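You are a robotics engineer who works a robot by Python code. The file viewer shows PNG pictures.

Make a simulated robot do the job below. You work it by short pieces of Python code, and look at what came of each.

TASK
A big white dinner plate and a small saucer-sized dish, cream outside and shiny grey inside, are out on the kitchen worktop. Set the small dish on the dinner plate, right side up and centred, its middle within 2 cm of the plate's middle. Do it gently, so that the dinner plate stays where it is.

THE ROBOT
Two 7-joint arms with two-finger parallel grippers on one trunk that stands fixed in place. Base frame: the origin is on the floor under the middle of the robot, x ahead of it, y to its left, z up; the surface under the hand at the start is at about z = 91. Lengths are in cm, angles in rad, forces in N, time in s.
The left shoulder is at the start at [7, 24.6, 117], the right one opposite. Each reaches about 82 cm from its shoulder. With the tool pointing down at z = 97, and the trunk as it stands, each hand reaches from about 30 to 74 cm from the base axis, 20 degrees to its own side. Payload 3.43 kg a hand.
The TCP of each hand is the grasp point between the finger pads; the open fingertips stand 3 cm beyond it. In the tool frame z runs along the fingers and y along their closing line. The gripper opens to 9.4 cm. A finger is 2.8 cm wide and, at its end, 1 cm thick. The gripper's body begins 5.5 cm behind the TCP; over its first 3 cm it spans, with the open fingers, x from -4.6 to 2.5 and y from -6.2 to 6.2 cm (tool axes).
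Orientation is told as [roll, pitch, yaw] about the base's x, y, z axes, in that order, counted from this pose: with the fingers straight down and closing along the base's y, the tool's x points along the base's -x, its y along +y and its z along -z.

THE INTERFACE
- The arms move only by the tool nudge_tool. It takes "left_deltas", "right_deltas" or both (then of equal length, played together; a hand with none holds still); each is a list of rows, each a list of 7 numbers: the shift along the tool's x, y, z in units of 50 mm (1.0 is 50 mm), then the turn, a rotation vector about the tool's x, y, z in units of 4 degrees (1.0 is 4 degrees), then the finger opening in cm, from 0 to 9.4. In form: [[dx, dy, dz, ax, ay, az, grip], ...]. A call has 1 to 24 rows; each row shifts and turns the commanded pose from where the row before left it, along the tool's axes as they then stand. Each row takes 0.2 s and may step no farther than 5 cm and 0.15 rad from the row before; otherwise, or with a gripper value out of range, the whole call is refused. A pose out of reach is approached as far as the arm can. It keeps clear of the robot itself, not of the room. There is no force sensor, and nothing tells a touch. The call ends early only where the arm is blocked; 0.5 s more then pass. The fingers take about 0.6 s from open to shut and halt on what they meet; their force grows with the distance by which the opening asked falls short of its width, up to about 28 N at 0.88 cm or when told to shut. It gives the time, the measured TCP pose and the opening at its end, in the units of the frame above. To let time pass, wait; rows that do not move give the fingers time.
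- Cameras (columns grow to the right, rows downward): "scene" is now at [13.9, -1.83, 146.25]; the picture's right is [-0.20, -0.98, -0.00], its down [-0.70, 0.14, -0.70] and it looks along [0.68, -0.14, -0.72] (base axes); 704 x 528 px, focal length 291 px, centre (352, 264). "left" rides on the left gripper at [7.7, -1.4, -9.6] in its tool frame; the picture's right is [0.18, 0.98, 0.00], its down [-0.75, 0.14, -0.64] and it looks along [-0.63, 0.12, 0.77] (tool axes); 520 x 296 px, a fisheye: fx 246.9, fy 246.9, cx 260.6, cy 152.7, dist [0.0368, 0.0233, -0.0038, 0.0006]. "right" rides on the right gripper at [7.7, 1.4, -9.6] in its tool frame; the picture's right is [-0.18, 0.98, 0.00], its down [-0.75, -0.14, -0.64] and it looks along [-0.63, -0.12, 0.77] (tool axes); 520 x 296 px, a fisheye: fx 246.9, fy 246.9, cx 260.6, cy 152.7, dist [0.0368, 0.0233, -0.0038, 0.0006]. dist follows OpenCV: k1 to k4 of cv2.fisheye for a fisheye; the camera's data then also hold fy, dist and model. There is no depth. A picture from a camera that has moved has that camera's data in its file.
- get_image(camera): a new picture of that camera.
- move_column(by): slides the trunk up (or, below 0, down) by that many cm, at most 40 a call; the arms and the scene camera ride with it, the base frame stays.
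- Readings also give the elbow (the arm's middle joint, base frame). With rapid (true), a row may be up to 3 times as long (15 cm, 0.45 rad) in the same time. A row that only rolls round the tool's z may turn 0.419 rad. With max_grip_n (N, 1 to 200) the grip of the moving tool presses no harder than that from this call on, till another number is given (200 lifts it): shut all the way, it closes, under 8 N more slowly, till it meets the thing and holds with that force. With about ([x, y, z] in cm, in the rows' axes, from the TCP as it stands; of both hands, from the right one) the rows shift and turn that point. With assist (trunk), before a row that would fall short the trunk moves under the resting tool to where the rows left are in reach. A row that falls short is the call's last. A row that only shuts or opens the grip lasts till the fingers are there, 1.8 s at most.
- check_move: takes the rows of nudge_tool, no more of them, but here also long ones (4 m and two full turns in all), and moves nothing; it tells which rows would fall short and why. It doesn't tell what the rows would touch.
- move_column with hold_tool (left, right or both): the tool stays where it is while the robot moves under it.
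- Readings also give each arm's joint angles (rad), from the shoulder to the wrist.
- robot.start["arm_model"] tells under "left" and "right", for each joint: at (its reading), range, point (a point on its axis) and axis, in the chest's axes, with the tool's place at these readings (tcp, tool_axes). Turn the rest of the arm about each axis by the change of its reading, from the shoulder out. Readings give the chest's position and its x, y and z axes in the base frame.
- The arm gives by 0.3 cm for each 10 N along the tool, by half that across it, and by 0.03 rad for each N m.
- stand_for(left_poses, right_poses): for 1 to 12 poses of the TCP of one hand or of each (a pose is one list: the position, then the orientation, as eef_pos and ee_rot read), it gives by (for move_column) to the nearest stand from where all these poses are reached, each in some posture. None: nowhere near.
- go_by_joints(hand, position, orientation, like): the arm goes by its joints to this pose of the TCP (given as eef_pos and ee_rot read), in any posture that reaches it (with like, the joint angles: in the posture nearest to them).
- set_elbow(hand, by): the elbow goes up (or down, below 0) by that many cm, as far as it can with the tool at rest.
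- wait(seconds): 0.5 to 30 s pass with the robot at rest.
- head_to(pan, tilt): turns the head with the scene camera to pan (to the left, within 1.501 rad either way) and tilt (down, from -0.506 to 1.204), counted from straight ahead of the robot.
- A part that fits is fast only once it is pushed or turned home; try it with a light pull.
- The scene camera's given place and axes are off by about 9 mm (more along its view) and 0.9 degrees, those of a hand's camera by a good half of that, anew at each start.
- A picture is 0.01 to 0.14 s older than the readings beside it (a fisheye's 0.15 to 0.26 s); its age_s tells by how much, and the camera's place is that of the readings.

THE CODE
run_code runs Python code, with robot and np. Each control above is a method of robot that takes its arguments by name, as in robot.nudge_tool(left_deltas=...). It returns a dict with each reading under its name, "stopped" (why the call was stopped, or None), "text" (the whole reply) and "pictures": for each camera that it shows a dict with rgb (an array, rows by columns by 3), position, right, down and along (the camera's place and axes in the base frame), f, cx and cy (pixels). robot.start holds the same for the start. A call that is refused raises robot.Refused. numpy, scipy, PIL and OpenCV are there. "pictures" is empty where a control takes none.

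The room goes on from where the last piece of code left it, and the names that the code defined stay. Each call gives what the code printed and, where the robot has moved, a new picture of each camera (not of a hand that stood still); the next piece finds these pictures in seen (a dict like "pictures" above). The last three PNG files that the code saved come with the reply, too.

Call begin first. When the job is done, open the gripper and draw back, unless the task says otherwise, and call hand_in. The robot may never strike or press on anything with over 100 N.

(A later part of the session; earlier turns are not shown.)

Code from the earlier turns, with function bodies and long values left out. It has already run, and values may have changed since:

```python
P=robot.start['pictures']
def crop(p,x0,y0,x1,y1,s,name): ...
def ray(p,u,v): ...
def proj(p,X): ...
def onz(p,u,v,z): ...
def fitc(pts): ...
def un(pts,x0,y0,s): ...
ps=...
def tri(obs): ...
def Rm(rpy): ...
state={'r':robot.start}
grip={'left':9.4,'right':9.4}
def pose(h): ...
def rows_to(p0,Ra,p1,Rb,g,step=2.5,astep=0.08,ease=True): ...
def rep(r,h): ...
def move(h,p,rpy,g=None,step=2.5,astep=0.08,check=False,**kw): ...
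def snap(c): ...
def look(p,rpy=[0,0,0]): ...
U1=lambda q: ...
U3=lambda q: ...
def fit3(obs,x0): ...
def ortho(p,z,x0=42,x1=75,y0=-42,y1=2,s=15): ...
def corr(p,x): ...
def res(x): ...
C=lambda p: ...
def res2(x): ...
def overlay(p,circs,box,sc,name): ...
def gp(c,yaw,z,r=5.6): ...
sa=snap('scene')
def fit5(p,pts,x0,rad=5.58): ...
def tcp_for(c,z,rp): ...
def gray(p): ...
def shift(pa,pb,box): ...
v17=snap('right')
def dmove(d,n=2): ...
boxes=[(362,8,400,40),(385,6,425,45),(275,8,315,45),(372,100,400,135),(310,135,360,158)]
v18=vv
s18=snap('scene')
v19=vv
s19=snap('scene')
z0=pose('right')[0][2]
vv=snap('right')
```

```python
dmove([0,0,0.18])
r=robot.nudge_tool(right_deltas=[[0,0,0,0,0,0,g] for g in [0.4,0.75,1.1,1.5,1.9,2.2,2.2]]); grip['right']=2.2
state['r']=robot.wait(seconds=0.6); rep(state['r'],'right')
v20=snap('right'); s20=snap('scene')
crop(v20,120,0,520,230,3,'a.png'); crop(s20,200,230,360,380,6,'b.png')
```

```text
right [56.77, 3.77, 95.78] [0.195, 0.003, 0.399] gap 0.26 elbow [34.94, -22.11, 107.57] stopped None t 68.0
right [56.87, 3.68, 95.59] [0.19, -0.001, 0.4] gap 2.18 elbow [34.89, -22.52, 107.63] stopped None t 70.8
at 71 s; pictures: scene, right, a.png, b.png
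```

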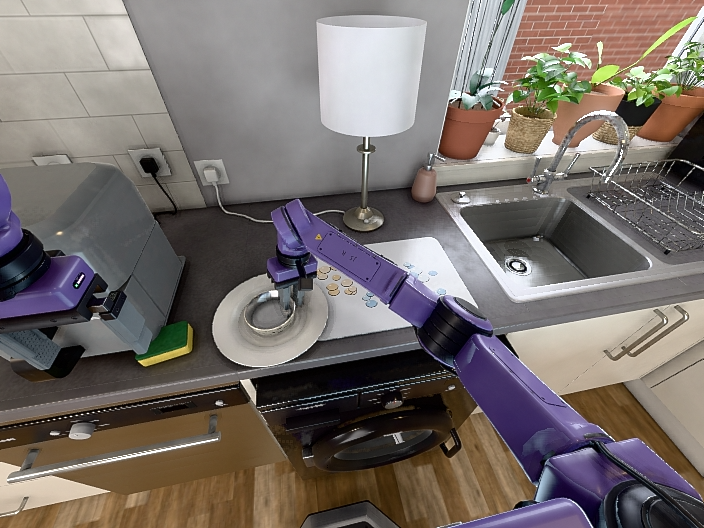

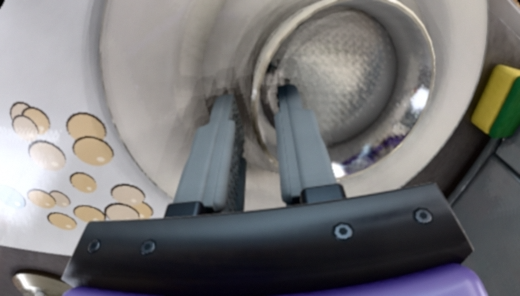

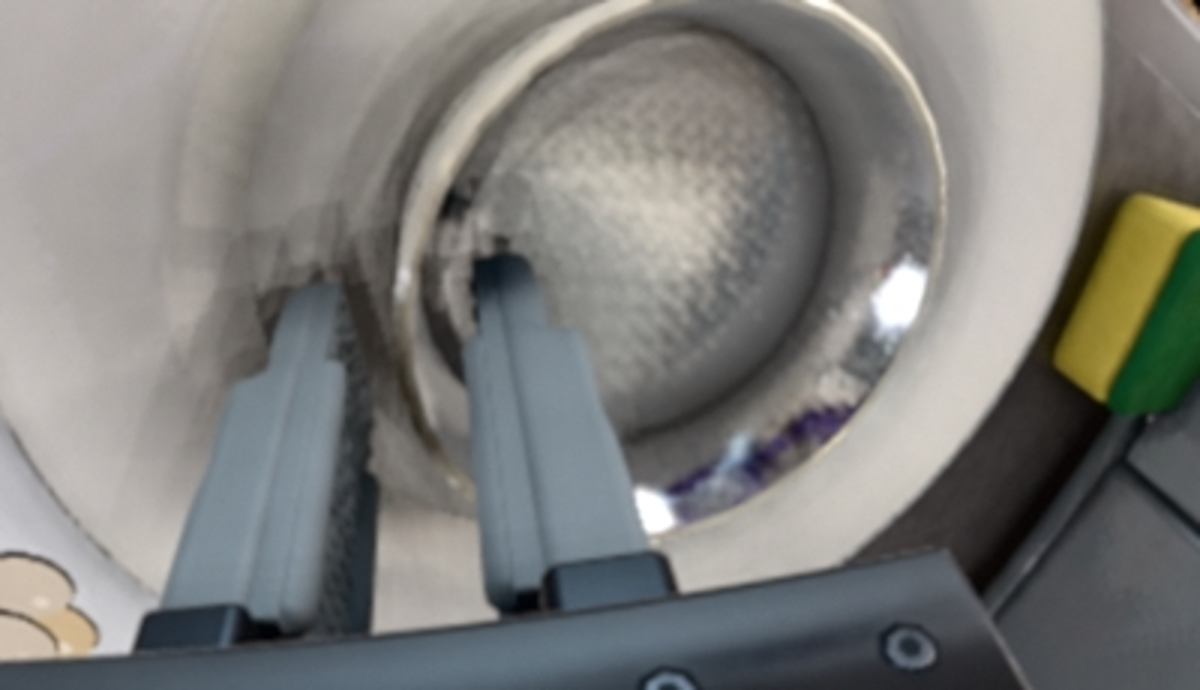

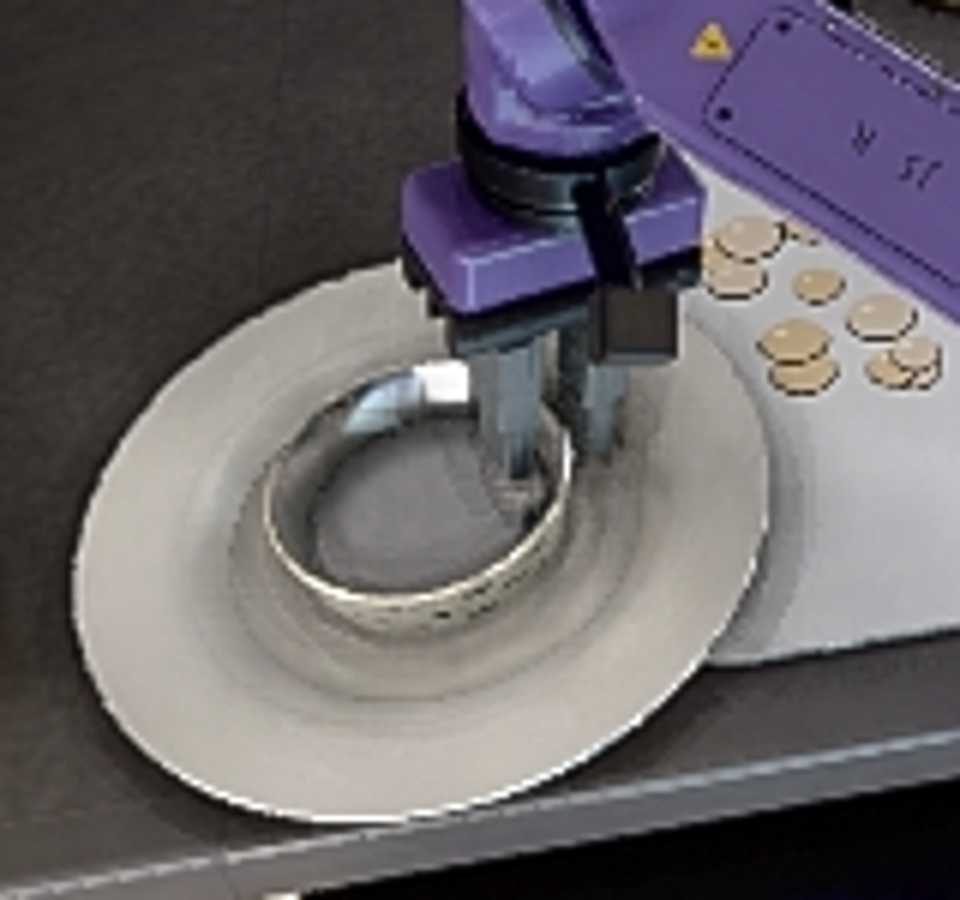

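```python
r=robot.nudge_tool(right_deltas=[[0,0,-d/5,0,0,0,2.2] for d in [0.3,0.6,1,1.2,1.5,1.5,1]]); state['r']=r; rep(r,'right')
move('right',[55,2,108],[0.1,0,0.45],g=9.4)
v21=look([52,5,113],[0,0,0.5])
move('right',[48,-22,114],[0,0,0.2]); state['r']=robot.wait(seconds=2)
s22=snap('scene')
crop(v21,160,0,390,170,5,'a.png'); crop(s22,200,250,350,380,7,'b.png')
```

```text
right [57.38, 2.66, 102.78] [0.19, -0.001, 0.4] gap 2.18 elbow [35.67, -23.22, 111.82] stopped None t 72.7
right [54.86, 1.96, 107.94] [0.107, -0.002, 0.45] gap 9.4 elbow [36.41, -24.66, 115.15] stopped None t 74.1
right [51.86, 4.83, 112.97] [-0.003, -0.002, 0.501] gap 9.4 elbow [35.52, -22.02, 119.65] stopped None t 75.5
right [48.25, -21.81, 114.03] [0.002, -0.002, 0.202] gap 9.4 elbow [28.1, -44.3, 118.05] stopped None t 79.1
at 81 s; pictures: scene, right, a.png, b.png
```

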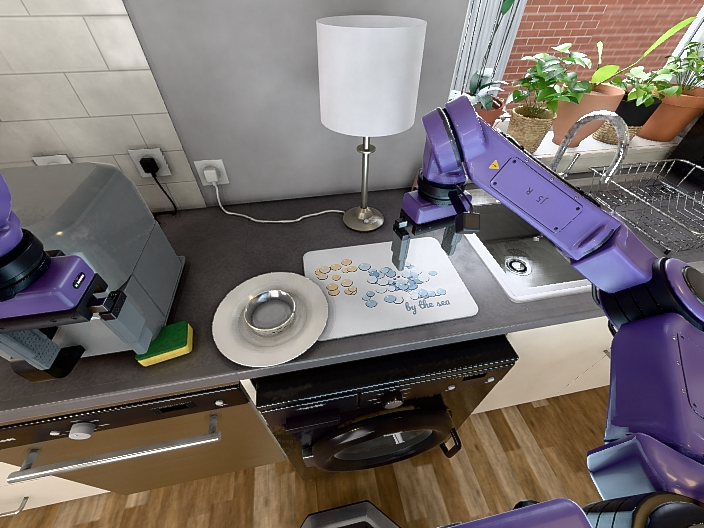

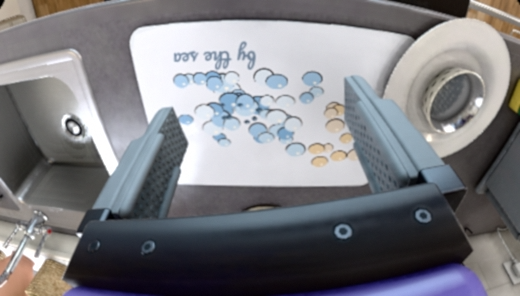

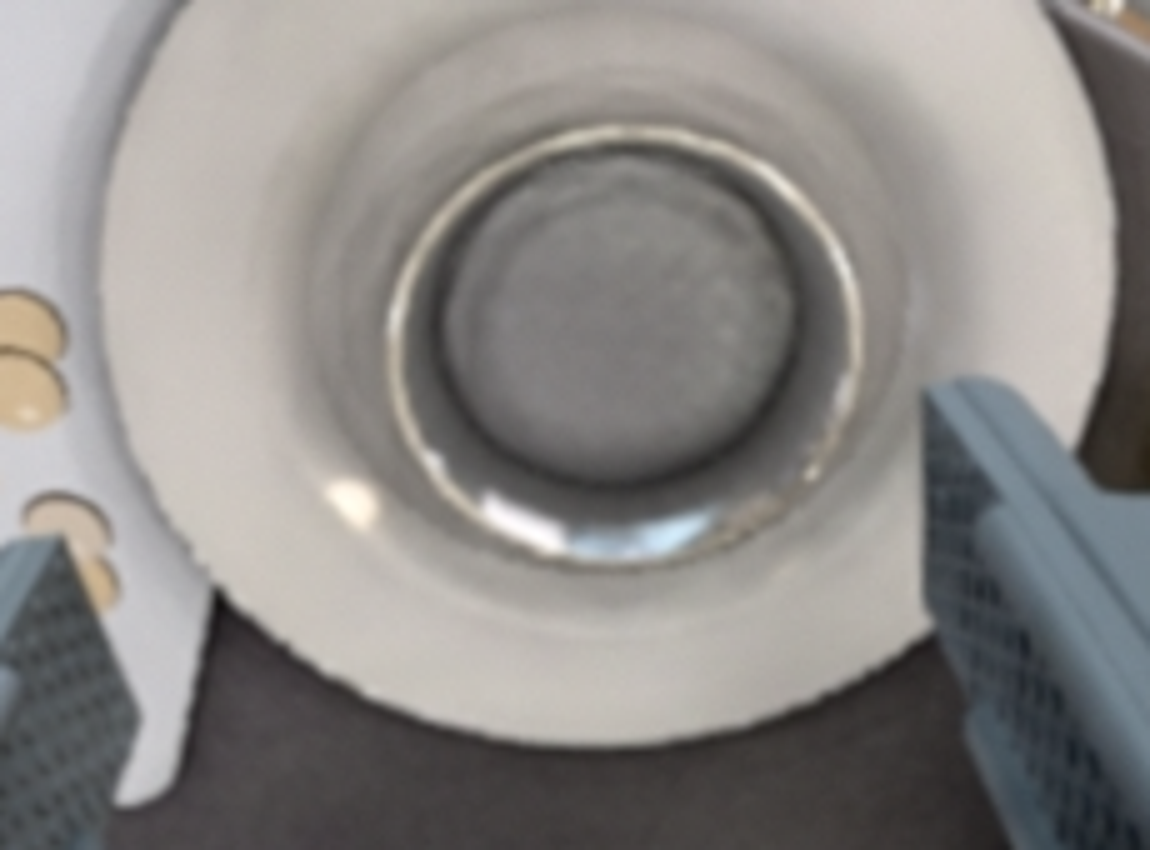

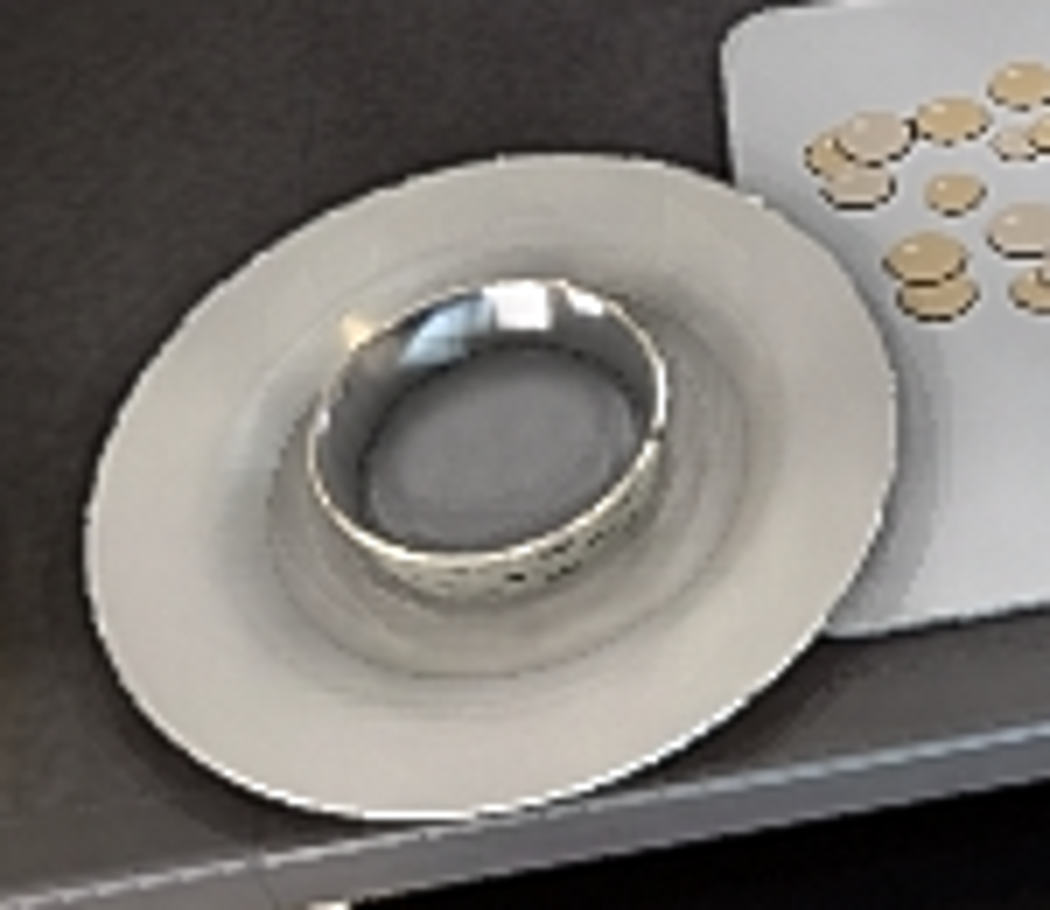

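```python
dA=un([(387,345),(410,250),(500,160),(620,124),(740,150),(830,235),(864,340),(835,455),(745,540),(620,573),(510,552),(420,465)],160,0,5)
pA=un([(100,270),(120,130),(185,10),(1050,10),(1100,130),(1117,250),(1085,440),(900,655),(760,722),(600,747),(440,725),(290,650),(180,535),(120,400)],160,0,5)
print('hand cam dish',fitc([onz(C(v21),*q,94.5) for q in dA]),'plate',fitc([onz(C(v21),*q,92.9) for q in pA]))
dB=un([(308,460),(335,375),(420,305),(530,277),(620,305),(667,390),(640,475),(560,538),(460,561),(360,535)],200,250,7)
pB=un([(84,540),(120,410),(230,275),(400,178),(550,152),(720,180),(850,280),(897,410),(865,580),(750,700),(600,785),(420,822),(260,795),(130,680)],200,250,7)
print('scene dish',fitc([onz(s22,*q,94.5) for q in dB]),'plate',fitc([onz(s22,*q,92.9) for q in pB]))
print('plate edge shift px',[shift(sa,s22,b) for b in [(208,325,240,365),(300,275,332,330)]])
print('plate at start (scene)',fitc([onz(P['scene'],*q,92.9) for q in ps]))
```

```text
hand cam dish [5.464e+01 8.880e+00 5.650e+00 5.000e-02] plate [54.56  8.82 12.83  0.06]
scene dish [53.37  8.08  5.31  0.07] plate [53.41  8.06 12.32  0.11]
plate edge shift px [(-0.125, 0.0, 0.99), (0.0, 0.0, 0.84)]
plate at start (scene) [53.38  8.05 12.24  0.09]
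at 81 s; pictures: none, as the robot has not moved
```

Request:
hand_in()

```text
Handed in.
```

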